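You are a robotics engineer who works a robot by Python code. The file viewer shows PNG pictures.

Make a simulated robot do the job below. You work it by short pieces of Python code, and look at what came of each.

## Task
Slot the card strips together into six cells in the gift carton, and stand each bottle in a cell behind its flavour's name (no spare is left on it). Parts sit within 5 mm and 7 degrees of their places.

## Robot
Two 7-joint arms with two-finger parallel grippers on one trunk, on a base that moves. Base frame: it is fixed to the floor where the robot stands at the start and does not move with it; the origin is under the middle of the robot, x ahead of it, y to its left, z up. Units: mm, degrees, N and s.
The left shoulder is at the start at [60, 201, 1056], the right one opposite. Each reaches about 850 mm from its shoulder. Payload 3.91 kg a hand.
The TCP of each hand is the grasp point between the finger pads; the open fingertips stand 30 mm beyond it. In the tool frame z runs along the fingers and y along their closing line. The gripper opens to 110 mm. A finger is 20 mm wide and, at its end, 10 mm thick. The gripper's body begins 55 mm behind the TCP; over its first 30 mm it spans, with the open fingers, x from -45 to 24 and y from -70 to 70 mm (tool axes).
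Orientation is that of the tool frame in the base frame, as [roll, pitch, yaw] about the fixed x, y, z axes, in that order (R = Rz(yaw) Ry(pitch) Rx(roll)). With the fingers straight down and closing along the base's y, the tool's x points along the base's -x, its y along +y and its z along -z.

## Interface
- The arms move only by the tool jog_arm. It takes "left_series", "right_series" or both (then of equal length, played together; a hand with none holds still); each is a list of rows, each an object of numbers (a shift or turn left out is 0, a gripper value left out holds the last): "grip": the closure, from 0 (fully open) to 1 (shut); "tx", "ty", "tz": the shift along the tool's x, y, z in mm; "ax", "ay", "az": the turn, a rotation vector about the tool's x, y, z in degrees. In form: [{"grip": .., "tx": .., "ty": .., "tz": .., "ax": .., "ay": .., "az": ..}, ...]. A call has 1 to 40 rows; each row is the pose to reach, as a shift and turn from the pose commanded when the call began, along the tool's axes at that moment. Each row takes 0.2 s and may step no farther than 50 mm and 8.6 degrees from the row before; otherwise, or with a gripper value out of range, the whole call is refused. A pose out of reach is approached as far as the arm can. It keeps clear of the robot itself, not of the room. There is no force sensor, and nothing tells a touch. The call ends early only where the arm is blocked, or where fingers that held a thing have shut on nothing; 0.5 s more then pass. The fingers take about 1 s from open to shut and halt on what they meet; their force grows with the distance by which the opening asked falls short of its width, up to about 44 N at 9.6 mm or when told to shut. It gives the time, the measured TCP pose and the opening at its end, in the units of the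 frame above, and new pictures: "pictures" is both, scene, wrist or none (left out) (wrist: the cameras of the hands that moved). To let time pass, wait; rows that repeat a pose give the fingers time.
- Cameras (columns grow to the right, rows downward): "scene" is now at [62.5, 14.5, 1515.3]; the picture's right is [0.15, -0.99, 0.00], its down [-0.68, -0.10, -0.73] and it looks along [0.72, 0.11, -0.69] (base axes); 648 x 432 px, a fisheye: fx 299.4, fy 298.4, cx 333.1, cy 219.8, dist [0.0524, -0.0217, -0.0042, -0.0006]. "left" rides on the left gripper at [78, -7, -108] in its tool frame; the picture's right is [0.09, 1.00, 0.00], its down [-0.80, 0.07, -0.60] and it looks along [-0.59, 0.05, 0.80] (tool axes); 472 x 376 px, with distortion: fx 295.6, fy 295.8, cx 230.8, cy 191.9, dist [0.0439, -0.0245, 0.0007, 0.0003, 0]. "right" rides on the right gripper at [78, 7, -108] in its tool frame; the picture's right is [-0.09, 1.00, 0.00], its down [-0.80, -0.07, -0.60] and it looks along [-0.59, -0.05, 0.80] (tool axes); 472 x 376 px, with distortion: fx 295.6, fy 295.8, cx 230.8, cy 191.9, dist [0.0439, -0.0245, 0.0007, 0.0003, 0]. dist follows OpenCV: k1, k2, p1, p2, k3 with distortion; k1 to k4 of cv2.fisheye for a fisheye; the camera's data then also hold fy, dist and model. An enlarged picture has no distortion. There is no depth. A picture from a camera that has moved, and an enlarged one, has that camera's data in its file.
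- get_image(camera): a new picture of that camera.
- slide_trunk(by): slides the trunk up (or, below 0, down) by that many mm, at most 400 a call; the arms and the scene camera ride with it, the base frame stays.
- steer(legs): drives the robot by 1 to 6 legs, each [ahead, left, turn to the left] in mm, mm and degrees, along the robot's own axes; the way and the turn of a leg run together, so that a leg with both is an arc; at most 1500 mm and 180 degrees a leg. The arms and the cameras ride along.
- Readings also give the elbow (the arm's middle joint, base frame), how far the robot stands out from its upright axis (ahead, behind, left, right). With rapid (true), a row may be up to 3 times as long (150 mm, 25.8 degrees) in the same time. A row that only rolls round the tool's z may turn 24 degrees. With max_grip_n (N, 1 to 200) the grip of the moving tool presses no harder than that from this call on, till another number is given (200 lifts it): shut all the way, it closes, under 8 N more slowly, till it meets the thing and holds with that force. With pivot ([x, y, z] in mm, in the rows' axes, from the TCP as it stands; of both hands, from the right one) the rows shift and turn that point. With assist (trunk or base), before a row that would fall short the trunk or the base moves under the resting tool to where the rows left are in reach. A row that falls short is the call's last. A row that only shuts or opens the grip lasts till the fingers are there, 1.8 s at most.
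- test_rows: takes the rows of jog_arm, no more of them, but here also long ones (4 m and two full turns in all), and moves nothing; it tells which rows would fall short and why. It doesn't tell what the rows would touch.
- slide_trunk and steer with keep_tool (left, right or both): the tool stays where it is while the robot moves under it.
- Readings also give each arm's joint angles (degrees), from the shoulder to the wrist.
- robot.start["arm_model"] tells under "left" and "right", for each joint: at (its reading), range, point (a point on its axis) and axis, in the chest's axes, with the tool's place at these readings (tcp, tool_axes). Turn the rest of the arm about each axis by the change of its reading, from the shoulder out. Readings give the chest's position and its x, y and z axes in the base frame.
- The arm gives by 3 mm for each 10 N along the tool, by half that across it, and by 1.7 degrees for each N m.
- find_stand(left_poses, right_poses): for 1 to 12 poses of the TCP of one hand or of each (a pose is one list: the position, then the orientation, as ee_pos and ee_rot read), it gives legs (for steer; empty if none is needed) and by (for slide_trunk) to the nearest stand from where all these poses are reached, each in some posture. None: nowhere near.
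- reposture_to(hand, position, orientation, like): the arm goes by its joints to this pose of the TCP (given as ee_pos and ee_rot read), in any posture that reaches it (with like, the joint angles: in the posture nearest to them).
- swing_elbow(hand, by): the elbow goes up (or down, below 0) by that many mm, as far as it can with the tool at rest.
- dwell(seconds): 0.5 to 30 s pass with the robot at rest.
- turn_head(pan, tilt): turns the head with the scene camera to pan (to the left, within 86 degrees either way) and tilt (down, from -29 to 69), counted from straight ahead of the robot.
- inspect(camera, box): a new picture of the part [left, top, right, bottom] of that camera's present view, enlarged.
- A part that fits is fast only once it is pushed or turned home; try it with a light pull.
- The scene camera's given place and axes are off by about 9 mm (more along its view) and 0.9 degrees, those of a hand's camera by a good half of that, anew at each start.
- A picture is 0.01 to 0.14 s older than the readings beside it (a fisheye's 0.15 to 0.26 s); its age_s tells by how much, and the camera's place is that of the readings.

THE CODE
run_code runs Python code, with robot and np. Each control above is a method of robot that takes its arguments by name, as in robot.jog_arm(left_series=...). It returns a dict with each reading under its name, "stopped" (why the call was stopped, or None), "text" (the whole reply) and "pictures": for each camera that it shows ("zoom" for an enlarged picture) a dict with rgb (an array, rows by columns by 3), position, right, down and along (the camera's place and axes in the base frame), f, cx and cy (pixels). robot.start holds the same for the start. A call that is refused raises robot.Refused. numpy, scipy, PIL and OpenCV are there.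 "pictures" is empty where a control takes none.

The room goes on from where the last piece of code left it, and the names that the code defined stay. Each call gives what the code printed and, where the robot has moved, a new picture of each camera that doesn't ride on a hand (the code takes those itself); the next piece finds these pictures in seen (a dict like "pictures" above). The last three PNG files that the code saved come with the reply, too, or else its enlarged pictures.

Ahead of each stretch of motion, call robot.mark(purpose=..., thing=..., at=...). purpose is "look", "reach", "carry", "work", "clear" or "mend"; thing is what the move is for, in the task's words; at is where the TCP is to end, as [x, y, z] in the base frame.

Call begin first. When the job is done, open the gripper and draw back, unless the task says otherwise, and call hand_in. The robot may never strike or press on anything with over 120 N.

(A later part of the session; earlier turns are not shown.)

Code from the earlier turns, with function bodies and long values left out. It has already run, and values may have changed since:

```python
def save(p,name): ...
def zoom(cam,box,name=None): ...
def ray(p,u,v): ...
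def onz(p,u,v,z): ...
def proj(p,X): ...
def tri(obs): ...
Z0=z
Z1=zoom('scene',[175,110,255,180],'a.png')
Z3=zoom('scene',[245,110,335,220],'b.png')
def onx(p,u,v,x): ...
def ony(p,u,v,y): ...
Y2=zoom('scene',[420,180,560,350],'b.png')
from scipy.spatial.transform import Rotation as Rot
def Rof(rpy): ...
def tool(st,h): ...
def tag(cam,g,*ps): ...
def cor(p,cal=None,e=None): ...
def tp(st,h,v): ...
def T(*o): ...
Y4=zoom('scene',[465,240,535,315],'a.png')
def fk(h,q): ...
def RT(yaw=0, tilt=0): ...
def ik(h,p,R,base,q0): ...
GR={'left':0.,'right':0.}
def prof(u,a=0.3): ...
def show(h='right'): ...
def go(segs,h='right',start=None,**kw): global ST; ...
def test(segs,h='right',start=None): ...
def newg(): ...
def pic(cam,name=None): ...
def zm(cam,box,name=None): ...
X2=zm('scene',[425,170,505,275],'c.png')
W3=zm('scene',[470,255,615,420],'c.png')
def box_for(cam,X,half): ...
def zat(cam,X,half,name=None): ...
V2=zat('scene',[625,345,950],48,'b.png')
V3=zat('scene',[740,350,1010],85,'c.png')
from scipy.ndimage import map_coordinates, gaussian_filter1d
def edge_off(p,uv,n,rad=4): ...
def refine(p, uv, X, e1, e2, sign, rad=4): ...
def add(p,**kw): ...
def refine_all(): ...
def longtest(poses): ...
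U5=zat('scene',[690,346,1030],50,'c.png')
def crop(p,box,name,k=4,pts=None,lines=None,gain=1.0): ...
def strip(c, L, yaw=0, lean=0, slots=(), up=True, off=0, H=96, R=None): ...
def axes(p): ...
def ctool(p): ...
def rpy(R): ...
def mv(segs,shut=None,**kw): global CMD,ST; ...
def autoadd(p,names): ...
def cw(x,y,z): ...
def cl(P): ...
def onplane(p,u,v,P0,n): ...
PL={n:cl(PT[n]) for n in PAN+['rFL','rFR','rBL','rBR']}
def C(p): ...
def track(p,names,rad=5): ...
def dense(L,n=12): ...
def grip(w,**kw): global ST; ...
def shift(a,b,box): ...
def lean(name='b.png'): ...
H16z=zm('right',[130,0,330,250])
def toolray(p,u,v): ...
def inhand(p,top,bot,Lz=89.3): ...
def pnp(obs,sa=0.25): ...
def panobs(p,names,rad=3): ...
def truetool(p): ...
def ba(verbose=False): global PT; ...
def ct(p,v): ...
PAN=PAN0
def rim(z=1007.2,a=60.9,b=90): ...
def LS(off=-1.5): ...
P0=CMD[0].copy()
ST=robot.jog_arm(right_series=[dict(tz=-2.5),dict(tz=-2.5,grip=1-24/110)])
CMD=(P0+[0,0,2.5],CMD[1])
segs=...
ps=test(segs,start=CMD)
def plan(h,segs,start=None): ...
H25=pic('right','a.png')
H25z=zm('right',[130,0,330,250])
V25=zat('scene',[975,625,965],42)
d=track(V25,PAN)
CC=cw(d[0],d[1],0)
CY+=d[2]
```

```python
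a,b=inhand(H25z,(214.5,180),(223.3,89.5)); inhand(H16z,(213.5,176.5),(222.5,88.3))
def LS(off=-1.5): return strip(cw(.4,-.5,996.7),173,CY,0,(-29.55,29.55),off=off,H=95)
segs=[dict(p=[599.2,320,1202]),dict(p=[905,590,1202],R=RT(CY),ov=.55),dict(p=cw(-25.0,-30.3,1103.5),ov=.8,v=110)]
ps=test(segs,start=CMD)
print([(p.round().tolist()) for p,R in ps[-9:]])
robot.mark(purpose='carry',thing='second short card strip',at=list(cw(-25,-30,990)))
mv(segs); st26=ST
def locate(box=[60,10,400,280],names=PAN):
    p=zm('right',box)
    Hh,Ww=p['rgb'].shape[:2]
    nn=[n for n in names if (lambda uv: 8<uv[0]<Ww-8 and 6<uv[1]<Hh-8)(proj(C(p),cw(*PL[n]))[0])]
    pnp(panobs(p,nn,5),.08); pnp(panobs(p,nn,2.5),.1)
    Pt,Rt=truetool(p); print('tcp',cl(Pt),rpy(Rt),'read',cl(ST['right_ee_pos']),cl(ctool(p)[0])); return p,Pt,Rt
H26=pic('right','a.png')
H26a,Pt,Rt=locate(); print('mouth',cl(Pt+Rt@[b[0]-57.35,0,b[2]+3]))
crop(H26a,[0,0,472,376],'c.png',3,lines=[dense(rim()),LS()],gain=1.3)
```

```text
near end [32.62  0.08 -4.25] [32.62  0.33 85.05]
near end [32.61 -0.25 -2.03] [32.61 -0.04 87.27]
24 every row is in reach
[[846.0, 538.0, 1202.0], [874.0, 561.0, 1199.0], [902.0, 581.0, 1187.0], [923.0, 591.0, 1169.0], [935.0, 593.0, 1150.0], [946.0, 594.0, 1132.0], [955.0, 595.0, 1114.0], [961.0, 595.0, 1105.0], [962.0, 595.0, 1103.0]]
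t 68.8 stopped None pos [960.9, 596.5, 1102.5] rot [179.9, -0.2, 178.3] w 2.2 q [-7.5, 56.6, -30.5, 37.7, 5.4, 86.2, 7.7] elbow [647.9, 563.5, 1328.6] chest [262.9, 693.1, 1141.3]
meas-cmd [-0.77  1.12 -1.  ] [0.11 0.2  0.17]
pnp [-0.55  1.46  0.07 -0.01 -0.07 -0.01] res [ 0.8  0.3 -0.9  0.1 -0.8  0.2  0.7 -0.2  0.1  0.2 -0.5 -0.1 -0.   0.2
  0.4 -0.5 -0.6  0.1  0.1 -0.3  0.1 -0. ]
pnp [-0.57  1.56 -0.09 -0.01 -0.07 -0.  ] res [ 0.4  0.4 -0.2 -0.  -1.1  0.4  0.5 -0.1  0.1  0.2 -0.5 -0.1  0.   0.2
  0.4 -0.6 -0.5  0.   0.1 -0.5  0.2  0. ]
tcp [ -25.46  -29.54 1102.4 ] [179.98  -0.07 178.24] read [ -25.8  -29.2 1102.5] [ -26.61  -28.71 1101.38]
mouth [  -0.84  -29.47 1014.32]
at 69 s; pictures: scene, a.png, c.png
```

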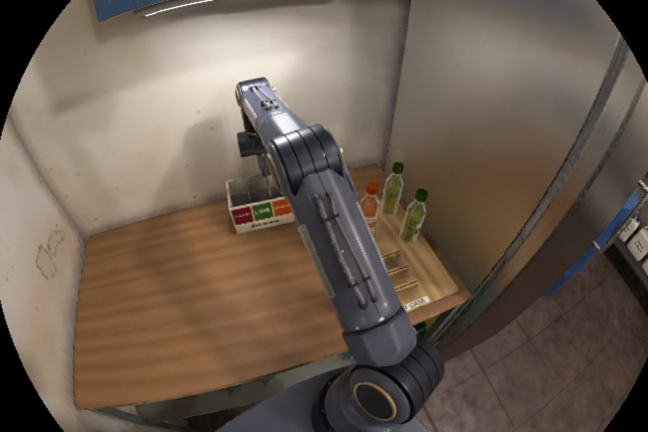

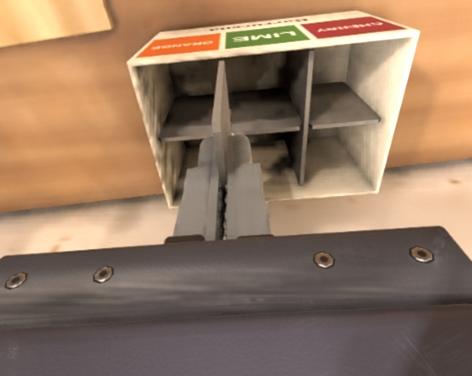

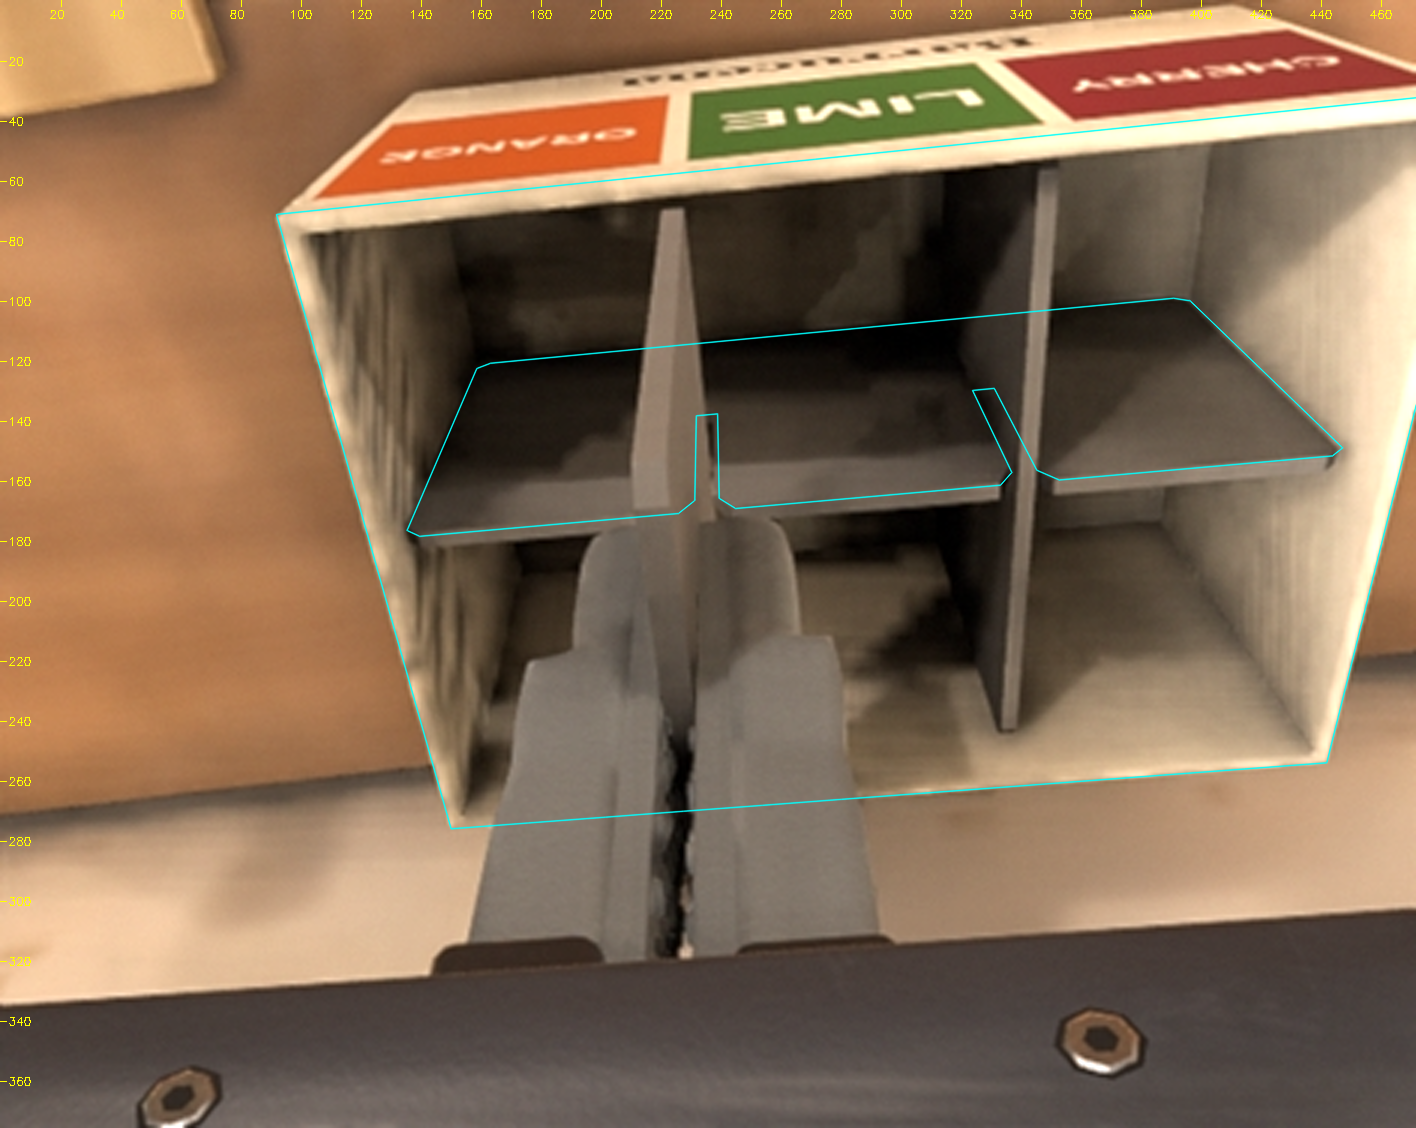

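```python
P1=CMD[0]+[1.1,-.7,0]
mv([dict(p=P1-[0,0,5],T=.5),dict(p=P1-[0,0,68],v=35,ov=.3)])
if abs(ST['right_ee_pos'][2]-CMD[0][2])<2.5 and not ST['stopped']:
    robot.mark(purpose='work',thing='second short card strip',at=[P1[0],P1[1],989])
    mv([dict(p=[P1[0]+.3,P1[1],986.5],v=45)])
H27=pic('right','a.png'); H27a=zm('right',[90,80,330,260],'c.png')
print(cl(ctool(H27)[0]),cl(ST['right_ee_pos']))
```

```text
t 71.6 stopped None pos [961.2, 595.6, 1034.3] rot [179.9, -0.3, 178.3] w 2.2 q [-6.3, 59.4, -29.6, 44.5, 5.7, 76.4, 7.2] elbow [657.4, 565.3, 1309.7] chest [262.9, 693.1, 1141.3]
meas-cmd [-1.57  0.92 -1.2 ] [0.11 0.3  0.16]
t 73.6 stopped None pos [962.3, 594.9, 989.4] rot [180.0, -0.1, 178.3] w 2.2 q [-4.8, 62.4, -28.9, 46.6, 5.9, 71.0, 6.9] elbow [668.3, 569.0, 1296.9] chest [260.5, 693.4, 1141.3]
meas-cmd [-0.77  0.22  2.9 ] [0.   0.1  0.17]
[-24.36 -30.9  989.99] [-24.35 -30.76 989.4 ]
at 74 s; pictures: scene, a.png, c.png
```

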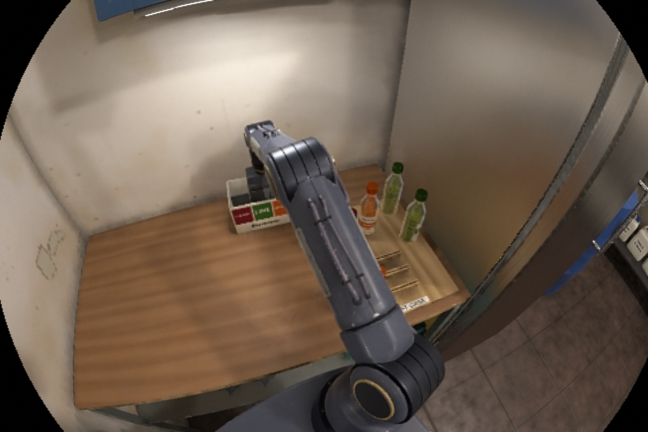

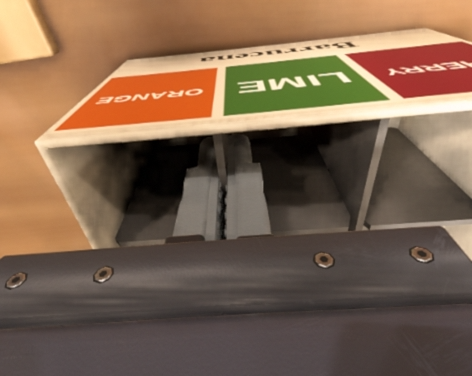

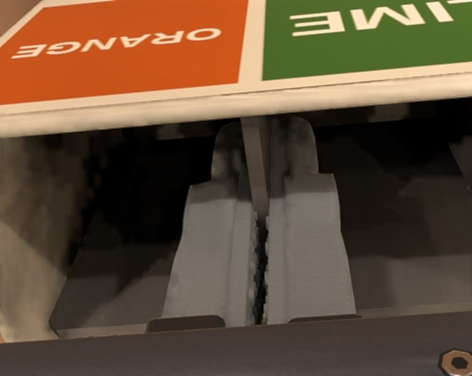

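```python
BT={}
BT['O1']=T((Z0,156,308),(Y2,224,298),(V3,295,480),(V2,170,284),(Y4,125,224))
BT['C1']=T((Z0,275,187),(Y2,180,115),(V3,198,273),(X2,329,260),(U5,47,177))
BT['C2']=T((Z0,317,121),(X2,243,81),(V3,122,168),(Z1,461,248))
BT['O2']=T((Z0,411,156),(Y2,278,70),(V3,275,179),(Z3,127,182))
BT['L1']=T((Z0,518,208),(V3,455,202),(Z3,301,266),(U5,499,53))
BT['L2']=T((V3,368,104),(W3,322,59))
for k,v in BT.items(): print(k,v)
print(onz(C(V3),368,104,1088.5))
def circ(c,r,z): a=np.linspace(0,2*np.pi,40); return np.stack([c[0]+r*np.cos(a),c[1]+r*np.sin(a),z+0*a],1)
def bot(c,z0=909): return [circ(c,15,z0+180),circ(c,15,z0+162),circ(c,26,z0+118),circ(c,26,z0+3)]
crop(V2,[20,220,260,620],'a.png',3,lines=bot(BT['O1'][0]))
crop(X2,[60,40,400,610],'b.png',2,lines=bot(BT['C1'][0])+bot(BT['C2'][0]),gain=1.4)
crop(Z3,[70,130,400,600],'c.png',2,lines=bot(BT['L1'][0])+bot(BT['O2'][0])+bot(onz(C(V3),368,104,1088.5)),gain=1.4)
```

```text
O1 (array([ 579.78,  446.62, 1089.53]), [0.2507792106500295, 0.17052327898982292, 0.5849100664849087, 0.1644728577695894, 0.48555881926345357])
C1 (array([ 743.18,  439.5 , 1089.69]), [0.3833277457665145, 1.2211530255156338, 0.5153290498523395, 1.225636246374045, 0.24246474807601517])
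C2 (array([ 855.46,  453.47, 1090.21]), [0.5396308166231399, 1.0426968461515047, 0.8857272217542834, 0.48358310735608234])
O2 (array([ 810.75,  353.04, 1090.34]), [0.3244802057069022, 0.5007746844530562, 0.9071545864888966, 0.14178589152639473])
L1 (array([ 748.57,  243.41, 1090.23]), [0.7549249858773314, 0.2753327613193109, 0.7687603264324323, 0.2036424721315842])
L2 (array([ 864.52,  250.19, 1090.26]), [0.8048039447138695, 0.804803944713979])
[ 867.62  248.14 1088.5 ]
at 74 s; pictures: a.png, b.png, c.png
```

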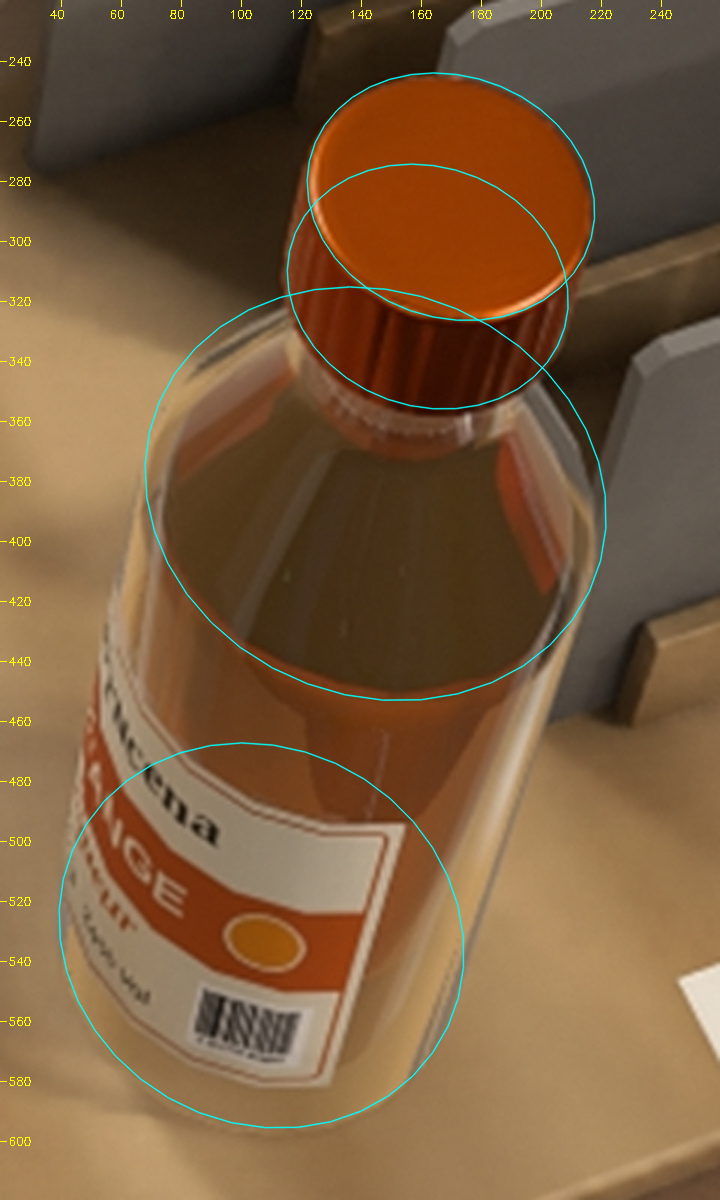

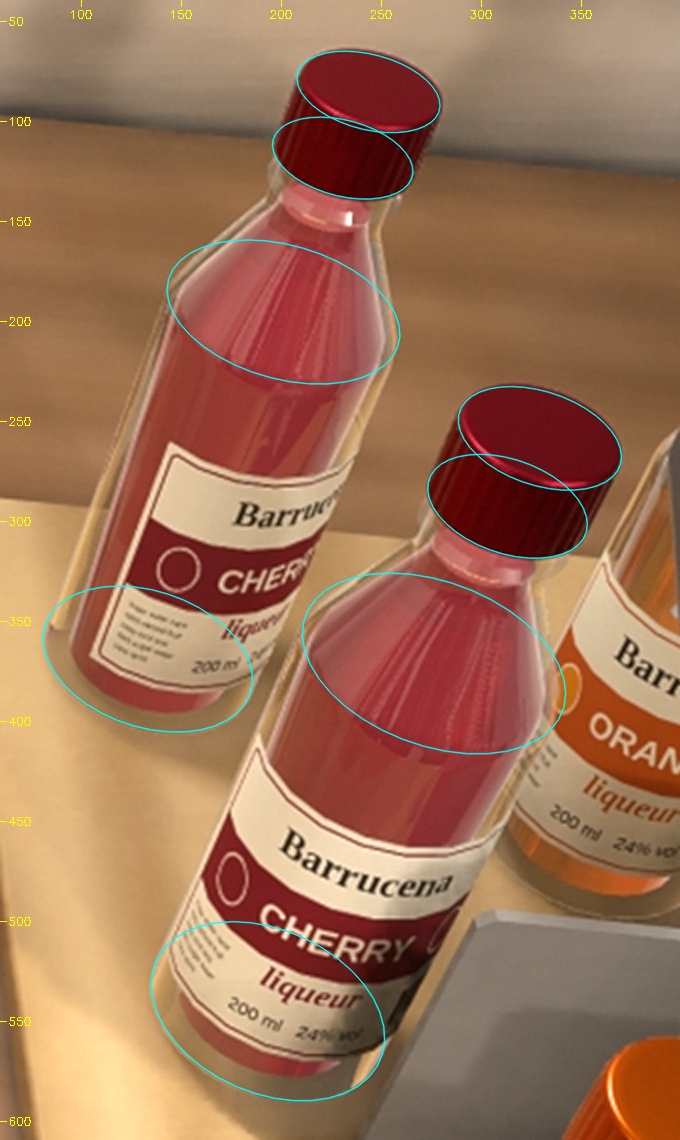

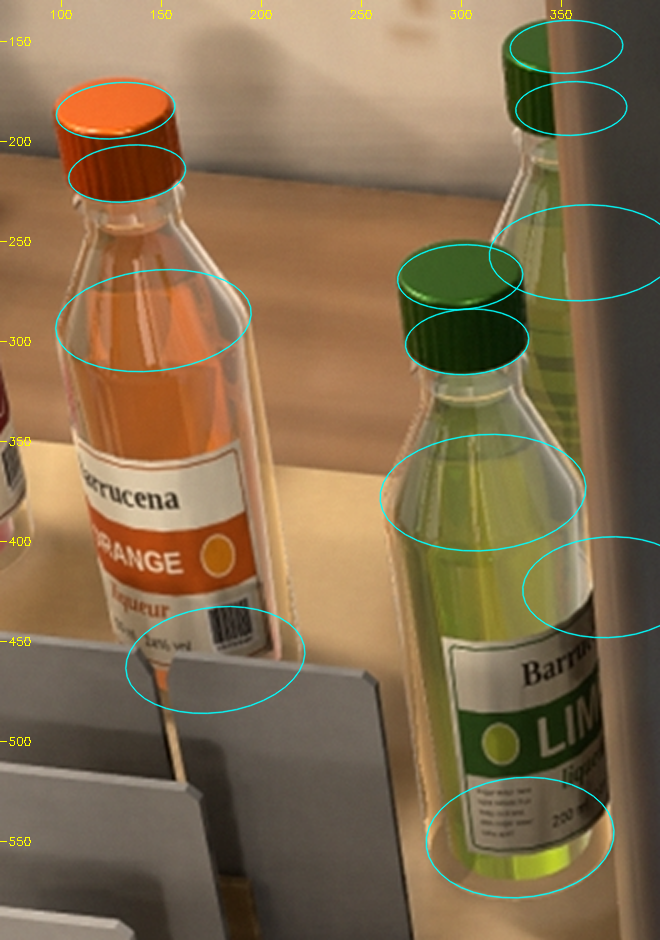

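```python
BP={k:v[0][:2] for k,v in BT.items()}; BP['L2']=np.array([865.5,249.8])
ZC=1080.5
def tcp_for(xy,z,R): return np.array([xy[0],xy[1],z])-12*R[:,2]
P0=CMD[0].copy()
robot.mark(purpose='clear',thing='second short card strip',at=list(P0+[0,0,70]))
ST=robot.jog_arm(right_series=[dict(tz=-2.5),dict(tz=-2.5,grip=1-24/110)]); GR['right']=1-24/110; CMD=(P0+[0,0,2.5],CMD[1]); show()
Rg=RT(-2,25); G=tcp_for(BP['C2'],ZC,Rg)
segs=[dict(p=P0+[0,0,75],v=150),dict(p=[915,560,1150],ov=.4),dict(p=G+[-6,0,55],R=Rg,w=56,ov=.9),dict(p=G+[0,0,1],v=90,ov=.3)]
ps=test(segs,start=CMD)
print([(p.round().tolist()) for p,R in ps])
```

```text
t 74.7 stopped None pos [962.4, 593.8, 988.2] rot [-179.8, -0.2, 178.3] w 23.9 q [-4.9, 62.3, -28.9, 47.0, 5.8, 70.7, 6.9] elbow [668.3, 569.0, 1296.9] chest [262.2, 693.5, 1140.3]
19 every row is in reach
[[963.0, 595.0, 991.0], [963.0, 595.0, 1000.0], [963.0, 595.0, 1018.0], [963.0, 595.0, 1040.0], [962.0, 593.0, 1058.0], [952.0, 584.0, 1076.0], [930.0, 562.0, 1099.0], [902.0, 531.0, 1124.0], [876.0, 499.0, 1141.0], [858.0, 474.0, 1147.0], [849.0, 460.0, 1147.0], [845.0, 454.0, 1145.0], [845.0, 454.0, 1140.0], [846.0, 454.0, 1130.0], [848.0, 454.0, 1118.0], [849.0, 454.0, 1105.0], [850.0, 454.0, 1097.0], [850.0, 454.0, 1093.0], [850.0, 454.0, 1092.0]]
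at 75 s; pictures: scene
```

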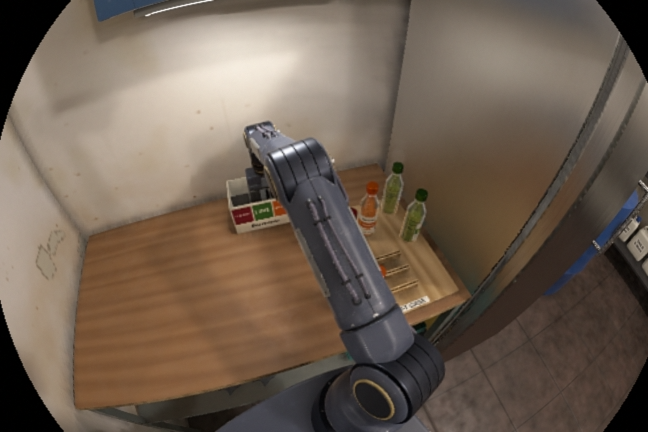

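```python
robot.mark(purpose='reach',thing='cherry bottle',at=list(G))
mv(segs); st28=ST
H28=pic('right','a.png'); H28z=zm('right',[140,100,310,235])
V28=zat('scene',[975,625,965],42,'b.png')
print(ctool(H28)[0])
crop(H28z,[0,0,472,376],'c.png',2,lines=bot(BP['C2'],910)[:2],gain=1.3)
```

```text
t 78.7 stopped None pos [850.7, 454.2, 1089.0] rot [179.9, 24.7, 178.1] w 54.5 q [-15.2, 20.3, -39.7, 100.2, -6.0, 31.7, -1.4] elbow [504.7, 468.2, 1449.8] chest [261.2, 692.6, 1141.3]
meas-cmd [ 0.31  0.55 -3.38] [0.1  0.3  0.14]
[ 850.23  456.11 1090.98]
at 79 s; pictures: scene, a.png, b.png, c.png
```

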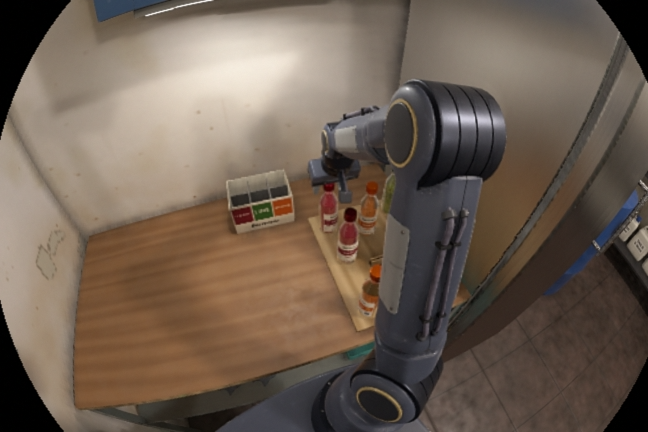

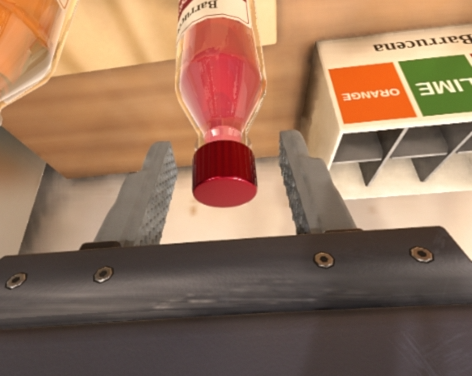

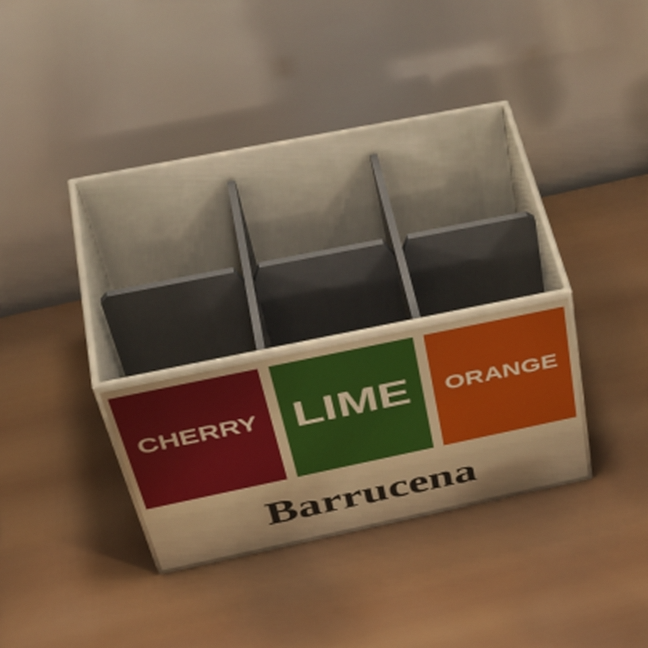

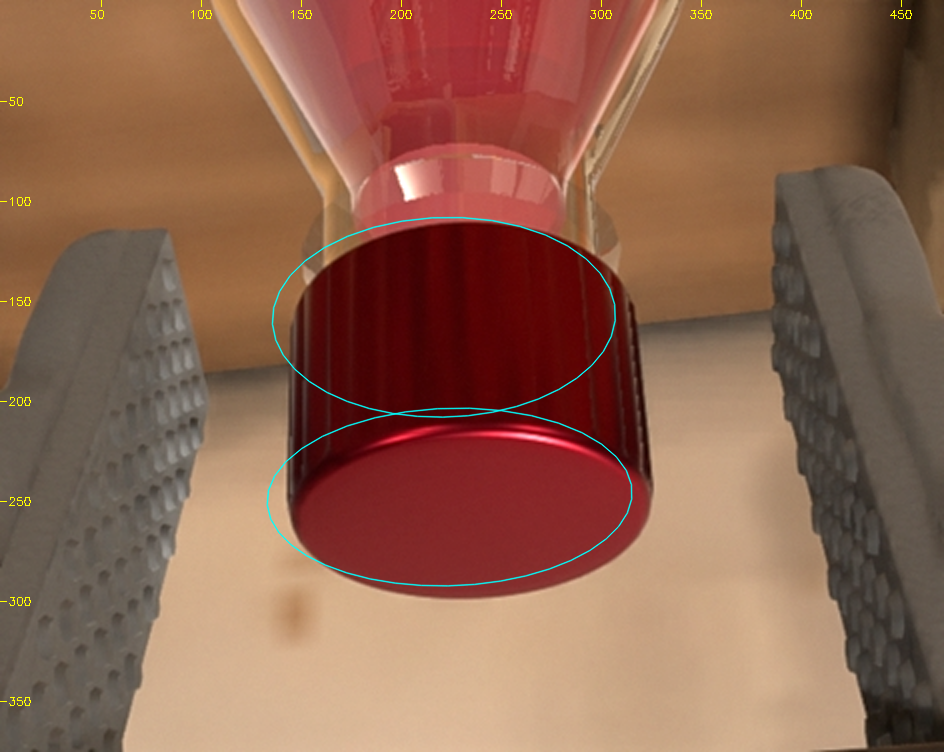

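```python
d=track(V28,PAN); CC=cw(d[0],d[1],0); CY+=d[2]; print(CC,CY)
for uv in [(231.5,181),(258.5,345),(373.5,155),(415,316),(170,281),(320,252),(470,224.5)]: print(cl(onz(C(V28),*uv,996.7)))
Hb=zm('right',[90,0,360,215])
grip(0)
Ha=zm('right',[90,0,360,215])
crop(Hb,[100,0,380,376],'a.png',2); crop(Ha,[100,0,380,376],'b.png',2)
print(ctool(Ha)[0],'cap',shift(Hb,Ha,[200,235,275,370]),'label',shift(Hb,Ha,[165,5,270,70]),'carton',shift(Hb,Ha,[400,60,470,220]))
```

```text
carton shift [ 0.52 -0.53  0.12] res 0.20584499591535632
[988.14 624.3    0.  ] -1.7407083155350724
[ 54.34  27.52 996.7 ]
[-44.54  29.31 996.7 ]
[ 54.24 -30.86 996.7 ]
[-45.91 -30.52 996.7 ]
[  1.04  57.77 996.7 ]
[  1.06  -0.8  996.7 ]
[  0.2  -61.02 996.7 ]
t 79.9 stopped None pos [851.0, 454.6, 1089.1] rot [-179.9, 24.8, 178.2] w 24.6 q [-15.6, 20.4, -40.0, 100.2, -6.4, 31.6, -1.0] elbow [504.7, 468.2, 1449.8] chest [261.3, 692.5, 1141.3]
[ 849.32  453.3  1091.57] cap (array([ 2.72, -0.38], dtype=float32), 0.9876073067301004) label (array([ 1.93, -1.  ], dtype=float32), 0.9924154570624404) carton (array([ 0.41, -0.6 ], dtype=float32), 0.9786833346930305)
at 80 s; pictures: scene, a.png, b.png
```

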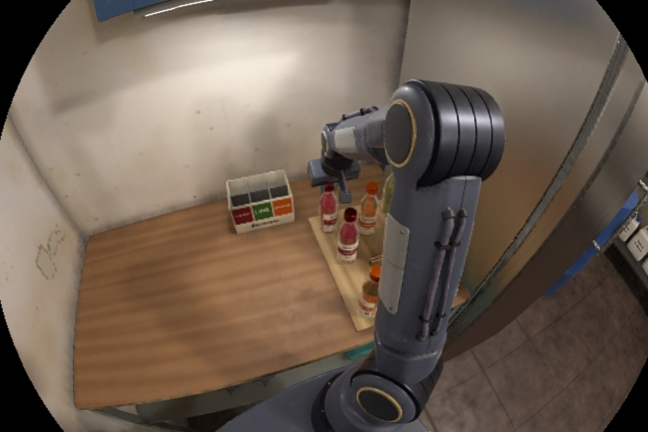

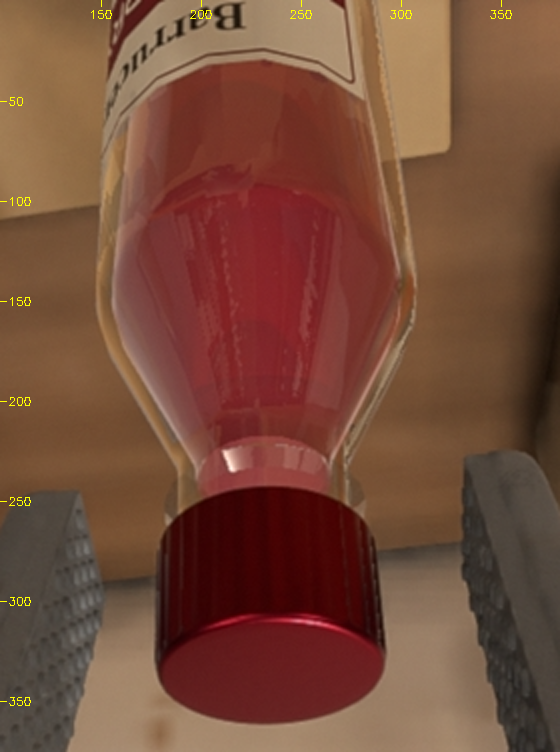

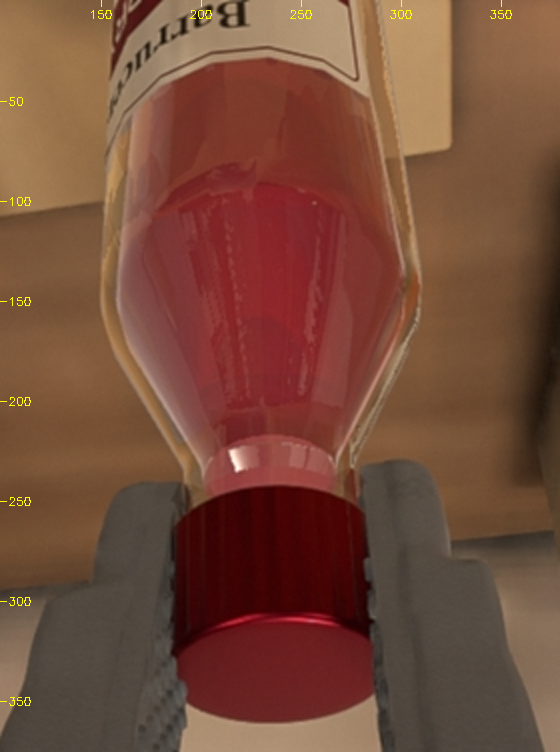

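```python
CELL={'C':58.4,'L':-1.2,'O':-59.7}
def cell(k,far): return cw(29.9 if far else -29.2,CELL[k],0)[:2]
Rp=RT(6,25); Hv=tcp_for(cell('C',1),1016+171.5,Rp)
segs=[dict(p=CMD[0]+[0,0,120],v=170),dict(p=Hv+[0,0,12],R=Rp,v=170,ov=.55),dict(p=Hv,T=.7,ov=.5)]
ps=test(segs,start=CMD)
print([(p.round().tolist()) for p,R in ps])
Rgrasp=Rof([-179.95,24.75,178.15])
```

```text
17 every row is in reach
[[850.0, 454.0, 1095.0], [850.0, 454.0, 1110.0], [850.0, 454.0, 1138.0], [850.0, 454.0, 1170.0], [852.0, 456.0, 1197.0], [860.0, 467.0, 1210.0], [877.0, 490.0, 1212.0], [896.0, 516.0, 1212.0], [914.0, 542.0, 1212.0], [933.0, 568.0, 1211.0], [952.0, 594.0, 1211.0], [971.0, 620.0, 1211.0], [989.0, 646.0, 1211.0], [1005.0, 668.0, 1210.0], [1014.0, 680.0, 1205.0], [1015.0, 681.0, 1201.0], [1015.0, 681.0, 1198.0]]
at 80 s; pictures: scene
```

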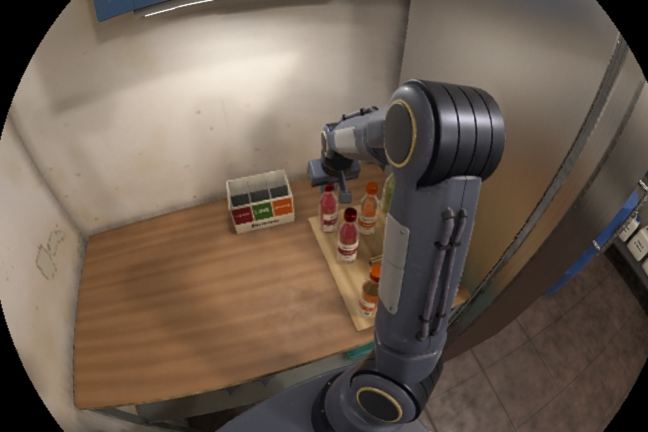

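```python
robot.mark(purpose='carry',thing='cherry bottle',at=list(Hv-[0,0,114]))
mv(segs); st29=ST
H29=pic('right','a.png'); Hc=zm('right',[90,0,360,215])
U29=zat('scene',[1000,670,1050],46)
print(cl(ctool(Hc)[0]),cl(ST['right_ee_pos']),rpy(ctool(Hc)[1]),'cap',shift(Ha,Hc,[200,235,275,370]),'label',shift(Ha,Hc,[165,5,270,70]))
Pm=(ctool(Hc)[0]+np.array(ST['right_ee_pos']))/2; Rm=tool(ST,'right')[1]
Pg=np.array([850.3,454.5,1090.1])
def held(Pm,Rm,Pg,Rgr,xy,z0=909):
    D=Rm@Rgr.T; return [Pm+(D@(c-Pg).T).T for c in bot(xy,z0)]
hb=held(Pm,Rm,Pg,Rgrasp,[855.5,454.3]); print('foot',cl(hb[3][:-1].mean(0)),'cap',cl(hb[0][:-1].mean(0)))
crop(U29,[100,80,500,600],'b.png',2,lines=hb+[rim()],gain=1.5)
crop(Hc,[0,0,472,376],'c.png',2,lines=hb+[rim()])
```

```text
t 84.2 stopped None pos [1014.0, 680.9, 1196.9] rot [179.6, 24.8, -174.2] w 24.6 q [-16.4, 55.0, -30.6, 31.7, 1.3, 72.0, 8.6] elbow [626.5, 592.6, 1351.2] chest [261.4, 693.5, 1140.6]
meas-cmd [-0.76 -0.34 -1.48] [ 0.34  0.24 -0.03]
[  24.38   55.91 1198.35] [  24.13   57.36 1196.9 ] [ 179.75   24.81 -174.18] cap (array([-0.17, -0.01], dtype=float32), 0.9740200970553025) label (array([ 0.1 , -0.23], dtype=float32), 0.9380819069194387)
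foot [  29.4    58.58 1019.54] cap [  29.42   57.31 1196.53]
at 84 s; pictures: scene, a.png, b.png, c.png
```

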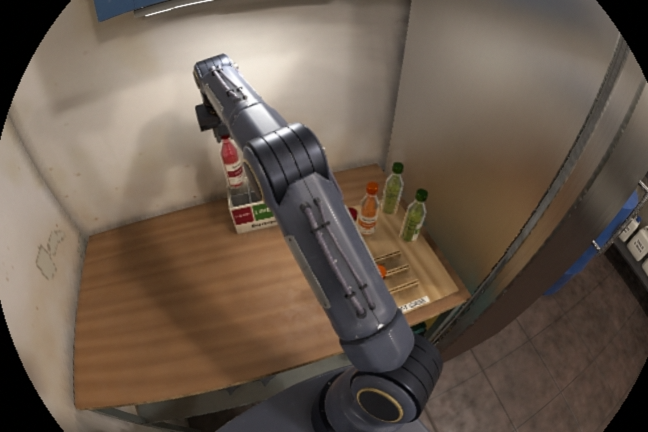

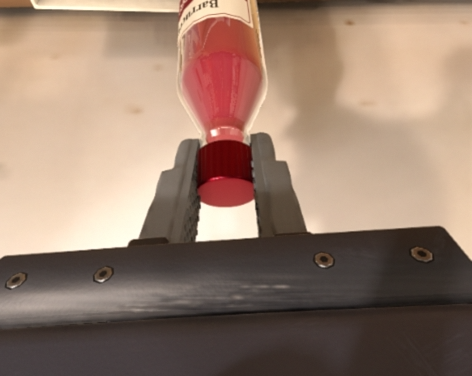

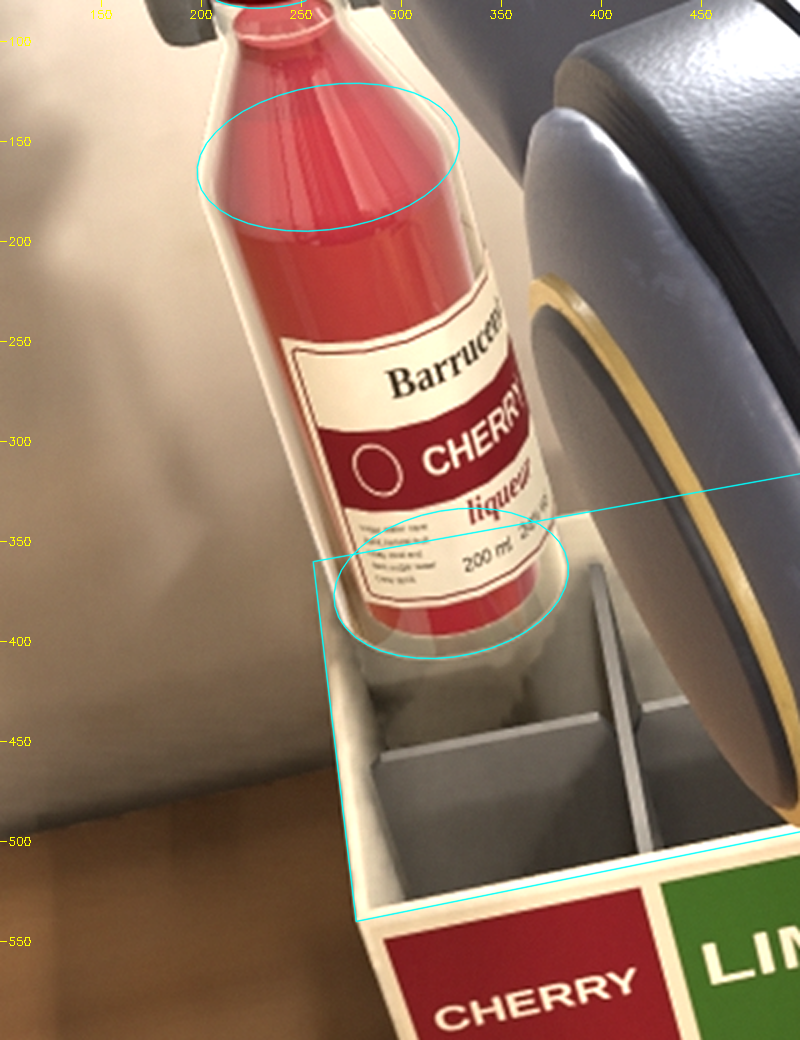

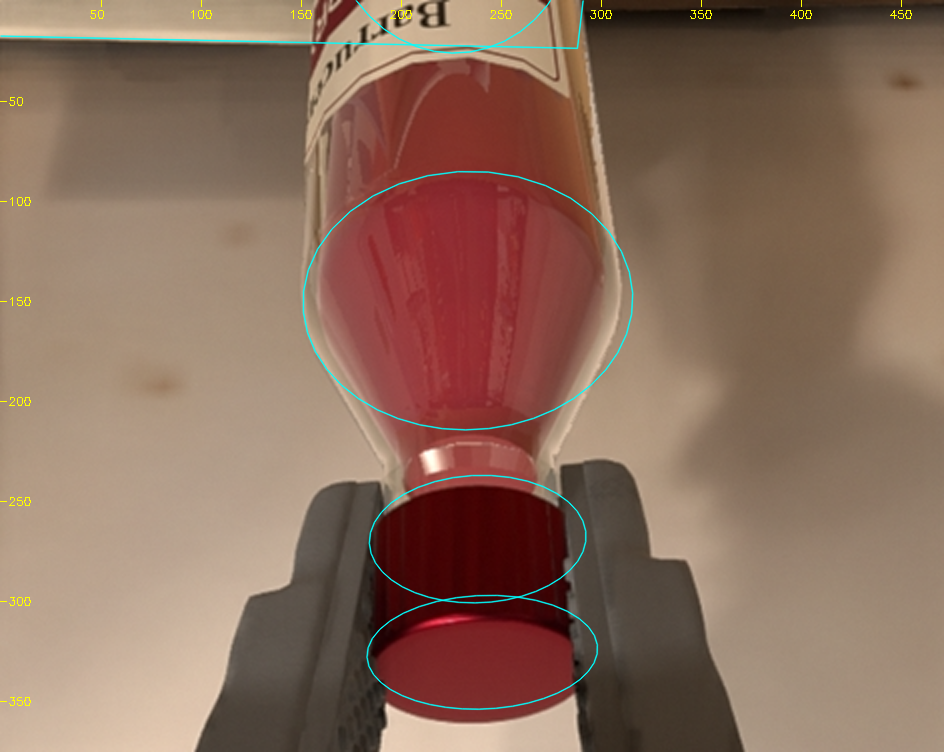

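```python
P1=CMD[0]+[0,0.8,0]; R1=Rot.from_rotvec(np.radians([-.25,0,0])).as_matrix()@CMD[1]
mv([dict(p=P1-[0,0,28],R=R1,v=45),dict(p=P1-[0,0,108],v=100,ov=.55),dict(p=P1-[0,0,114.5],T=.7,ov=.45)])
H30=pic('right','a.png'); Hd=zm('right',[90,0,360,215])
U30=zat('scene',[990,660,1000],46,'b.png')
print(cl(ctool(Hd)[0]),cl(ST['right_ee_pos']),'cap',shift(Ha,Hd,[200,235,275,370]))
track(U30,PAN[:4]+['liTL','liBL'])
```

```text
t 86.8 stopped None pos [1015.0, 681.1, 1084.2] rot [-179.8, 24.7, -173.9] w 24.6 q [-16.4, 57.1, -30.1, 49.3, 0.7, 52.7, 9.5] elbow [634.4, 598.9, 1339.4] chest [261.2, 693.4, 1140.6]
meas-cmd [ 0.24 -0.94  0.32] [0.04 0.28 0.02]
[  23.93   56.58 1085.05] [  25.12   57.59 1084.2 ] cap (array([-0.07,  0.13], dtype=float32), 0.9840529862742017)
carton shift [-0.33 -0.25 -0.05] res 0.1845610968806568
at 87 s; pictures: scene, a.png, b.png
```

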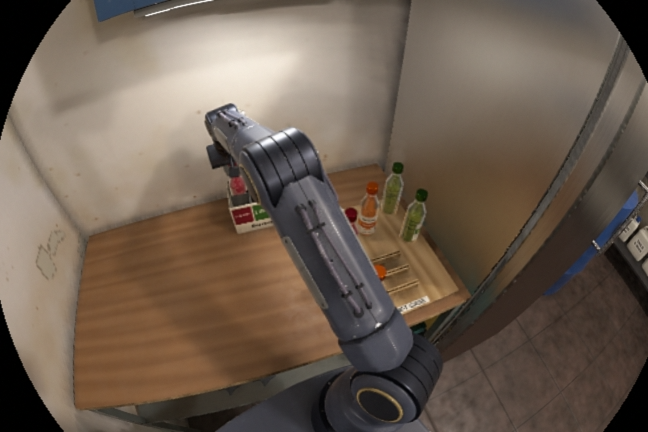

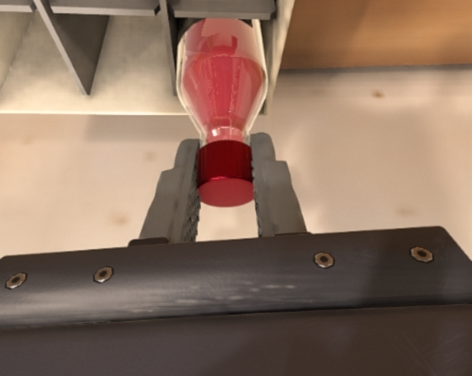

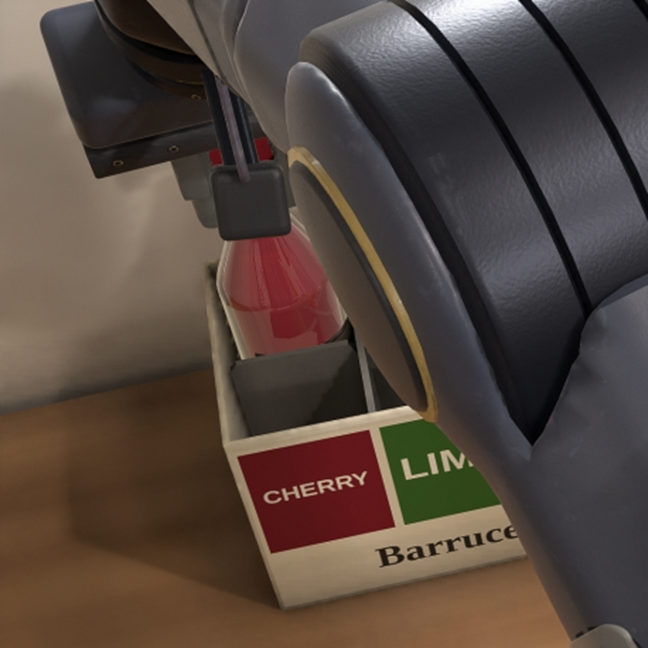

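```python
def release(thing):
    robot.mark(purpose='clear',thing=thing,at=list(CMD[0]+[-20,0,58]))
    h0=zm('right',[90,0,360,215]); grip(44); h1=zm('right',[90,0,360,215])
    try: print('cap moved',shift(h0,h1,[200,235,275,370]))
    except Exception as e: print(e)
def reach(k,Rg,thing,dry=False):
    G=tcp_for(BP[k],ZC,Rg)+[0,-.5,1]
    segs=[dict(p=CMD[0]+[-20,-2,62],v=130),dict(p=G+[-6,0,55],R=Rg,w=56,ov=.45),dict(p=G,v=90,ov=.4)]
    ps=test(segs,start=CMD)
    if dry: print([(p.round().tolist()) for p,R in ps]); return
    robot.mark(purpose='reach',thing=thing,at=list(G)); mv(segs)
release('cherry bottle')
reach('L2',RT(-22,25),'lime bottle',dry=True)
print(ik('right',tcp_for(BP['L2'],ZC,RT(-22,25)),RT(-22,25),[261,693,1141,15.7],np.array(ST['right_joint angles'])))
```

```text
t 87.7 stopped None pos [1014.4, 682.9, 1082.3] rot [179.9, 24.9, -174.0] w 43.3 q [-16.4, 57.0, -30.0, 49.9, 0.8, 51.9, 9.5] elbow [632.4, 597.3, 1341.5] chest [261.0, 693.5, 1140.6]
cap moved (array([-7.33,  5.94], dtype=float32), 0.9926261415497397)
21 every row is in reach
[[1014.0, 682.0, 1087.0], [1009.0, 681.0, 1101.0], [1002.0, 681.0, 1124.0], [995.0, 676.0, 1141.0], [987.0, 655.0, 1146.0], [975.0, 618.0, 1146.0], [962.0, 578.0, 1146.0], [948.0, 538.0, 1146.0], [935.0, 498.0, 1147.0], [922.0, 458.0, 1147.0], [909.0, 418.0, 1147.0], [896.0, 378.0, 1147.0], [883.0, 338.0, 1147.0], [870.0, 298.0, 1147.0], [860.0, 266.0, 1147.0], [856.0, 253.0, 1144.0], [856.0, 251.0, 1133.0], [858.0, 251.0, 1117.0], [860.0, 251.0, 1102.0], [861.0, 251.0, 1094.0], [861.0, 251.0, 1092.0]]
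(array([ 17.33,  23.13, -30.  ,  82.82,  -0.  ,  37.95,  -7.21]), np.float64(5.101510218508119e-13), array([ 533.15,  410.11, 1419.58]))
at 88 s; pictures: scene, 233_zoom.png, 235_zoom.png
```

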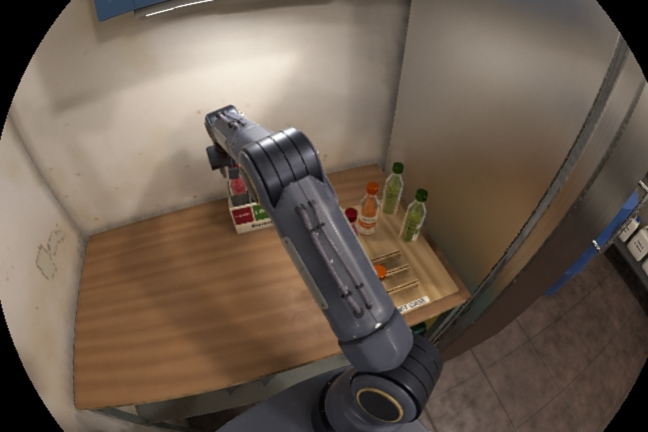

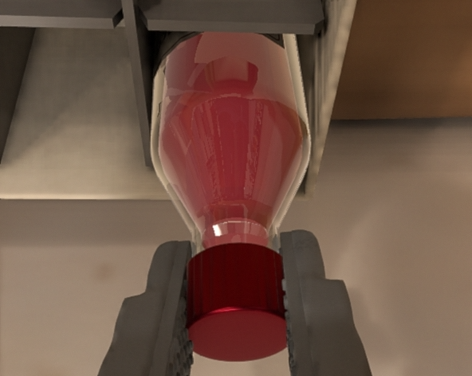

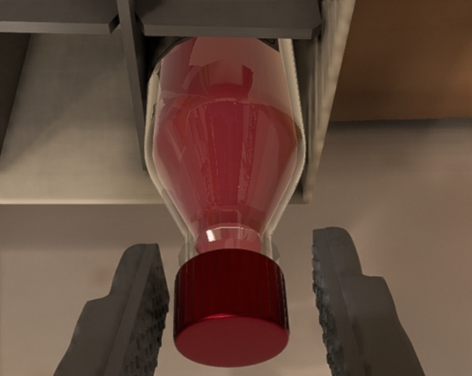

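```python
reach('L2',RT(-22,25),'lime bottle')
def capfit(p,xy,R,name=None):
    # fits the cap's outline; gives the cap's top middle in the tool frame
    Pc,Rc=ctool(p); c=cor(p); img=p['rgb'].astype(float)
    up=Rc@R.T@np.array([0,0,1.]); e1=np.cross(Rc[:,1],up); e1/=np.linalg.norm(e1); e2=np.cross(up,e1)
    a=np.linspace(0,2*np.pi,72,endpoint=False); ring=np.outer(np.cos(a),e1)+np.outer(np.sin(a),e2)
    fw=ring@(Rc[:,2]-up*(up@Rc[:,2]))>0
    def outline(x):
        X=Pc+Rc@x
        return np.concatenate([X-.8*up+15*ring[fw],X-19*up+15*ring[~fw]]),np.concatenate([ring[fw],ring[~fw]])
    def score(x):
        X,N=outline(x); i=proj(c,X-.45*N); o=proj(c,X+.45*N)
        s=lambda uv: np.stack([map_coordinates(img[...,k],[uv[:,1],uv[:,0]],order=1,mode='nearest') for k in range(3)],1)
        return np.sqrt(np.linalg.norm(s(i)-s(o),axis=1)).mean()
    x0=np.array([0,0,12.])+R.T@[0,0,10.5]; f=Rc.T@e1; f=f*np.sign(f[2])
    best=max(((score(x0+f*i+[0,j,0]),i,j) for i in np.arange(-6,6.1,.75) for j in np.arange(-4,4.1,.5)))
    best=max(((score(x0+f*i+[0,j,0]),i,j) for i in best[1]+np.arange(-.75,.8,.25) for j in best[2]+np.arange(-.5,.6,.125)))
    x=x0+f*best[1]+[0,best[2],0]; print('cap ahead, left',best[1:])
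    if name: crop(p,[100,0,380,376],name,2,pts=outline(x)[0],gain=1.2)
    return best[1:]
capfit(Hb,None,RT(-2,24.75),'c.png')
H31=pic('right','a.png'); Hb=zm('right',[90,0,360,215])
capfit(Hb,None,tool(ST,'right')[1],'b.png'); print(ctool(Hb)[0],CMD[0])
V31=zat('scene',[975,625,965],42); track(V31,PAN)
```

```text
21 every row is in reach
t 92.6 stopped None pos [858.7, 250.5, 1089.8] rot [179.7, 24.7, 157.8] w 55.6 q [11.8, 24.5, -39.0, 82.9, 8.0, 38.5, -13.1] elbow [541.4, 426.2, 1420.0] chest [261.8, 693.1, 1140.9]
meas-cmd [-2.1  -0.7  -2.58] [ 0.37  0.18 -0.07]
cap ahead, left (np.float64(1.75), np.float64(-1.0))
cap ahead, left (np.float64(3.0), np.float64(1.0))
[ 859.37  251.26 1090.5 ] [ 860.8   251.2  1092.38]
carton shift [-0.04  0.1   0.03] res 0.2024639327607929
at 93 s; pictures: scene, c.png, a.png, b.png
```

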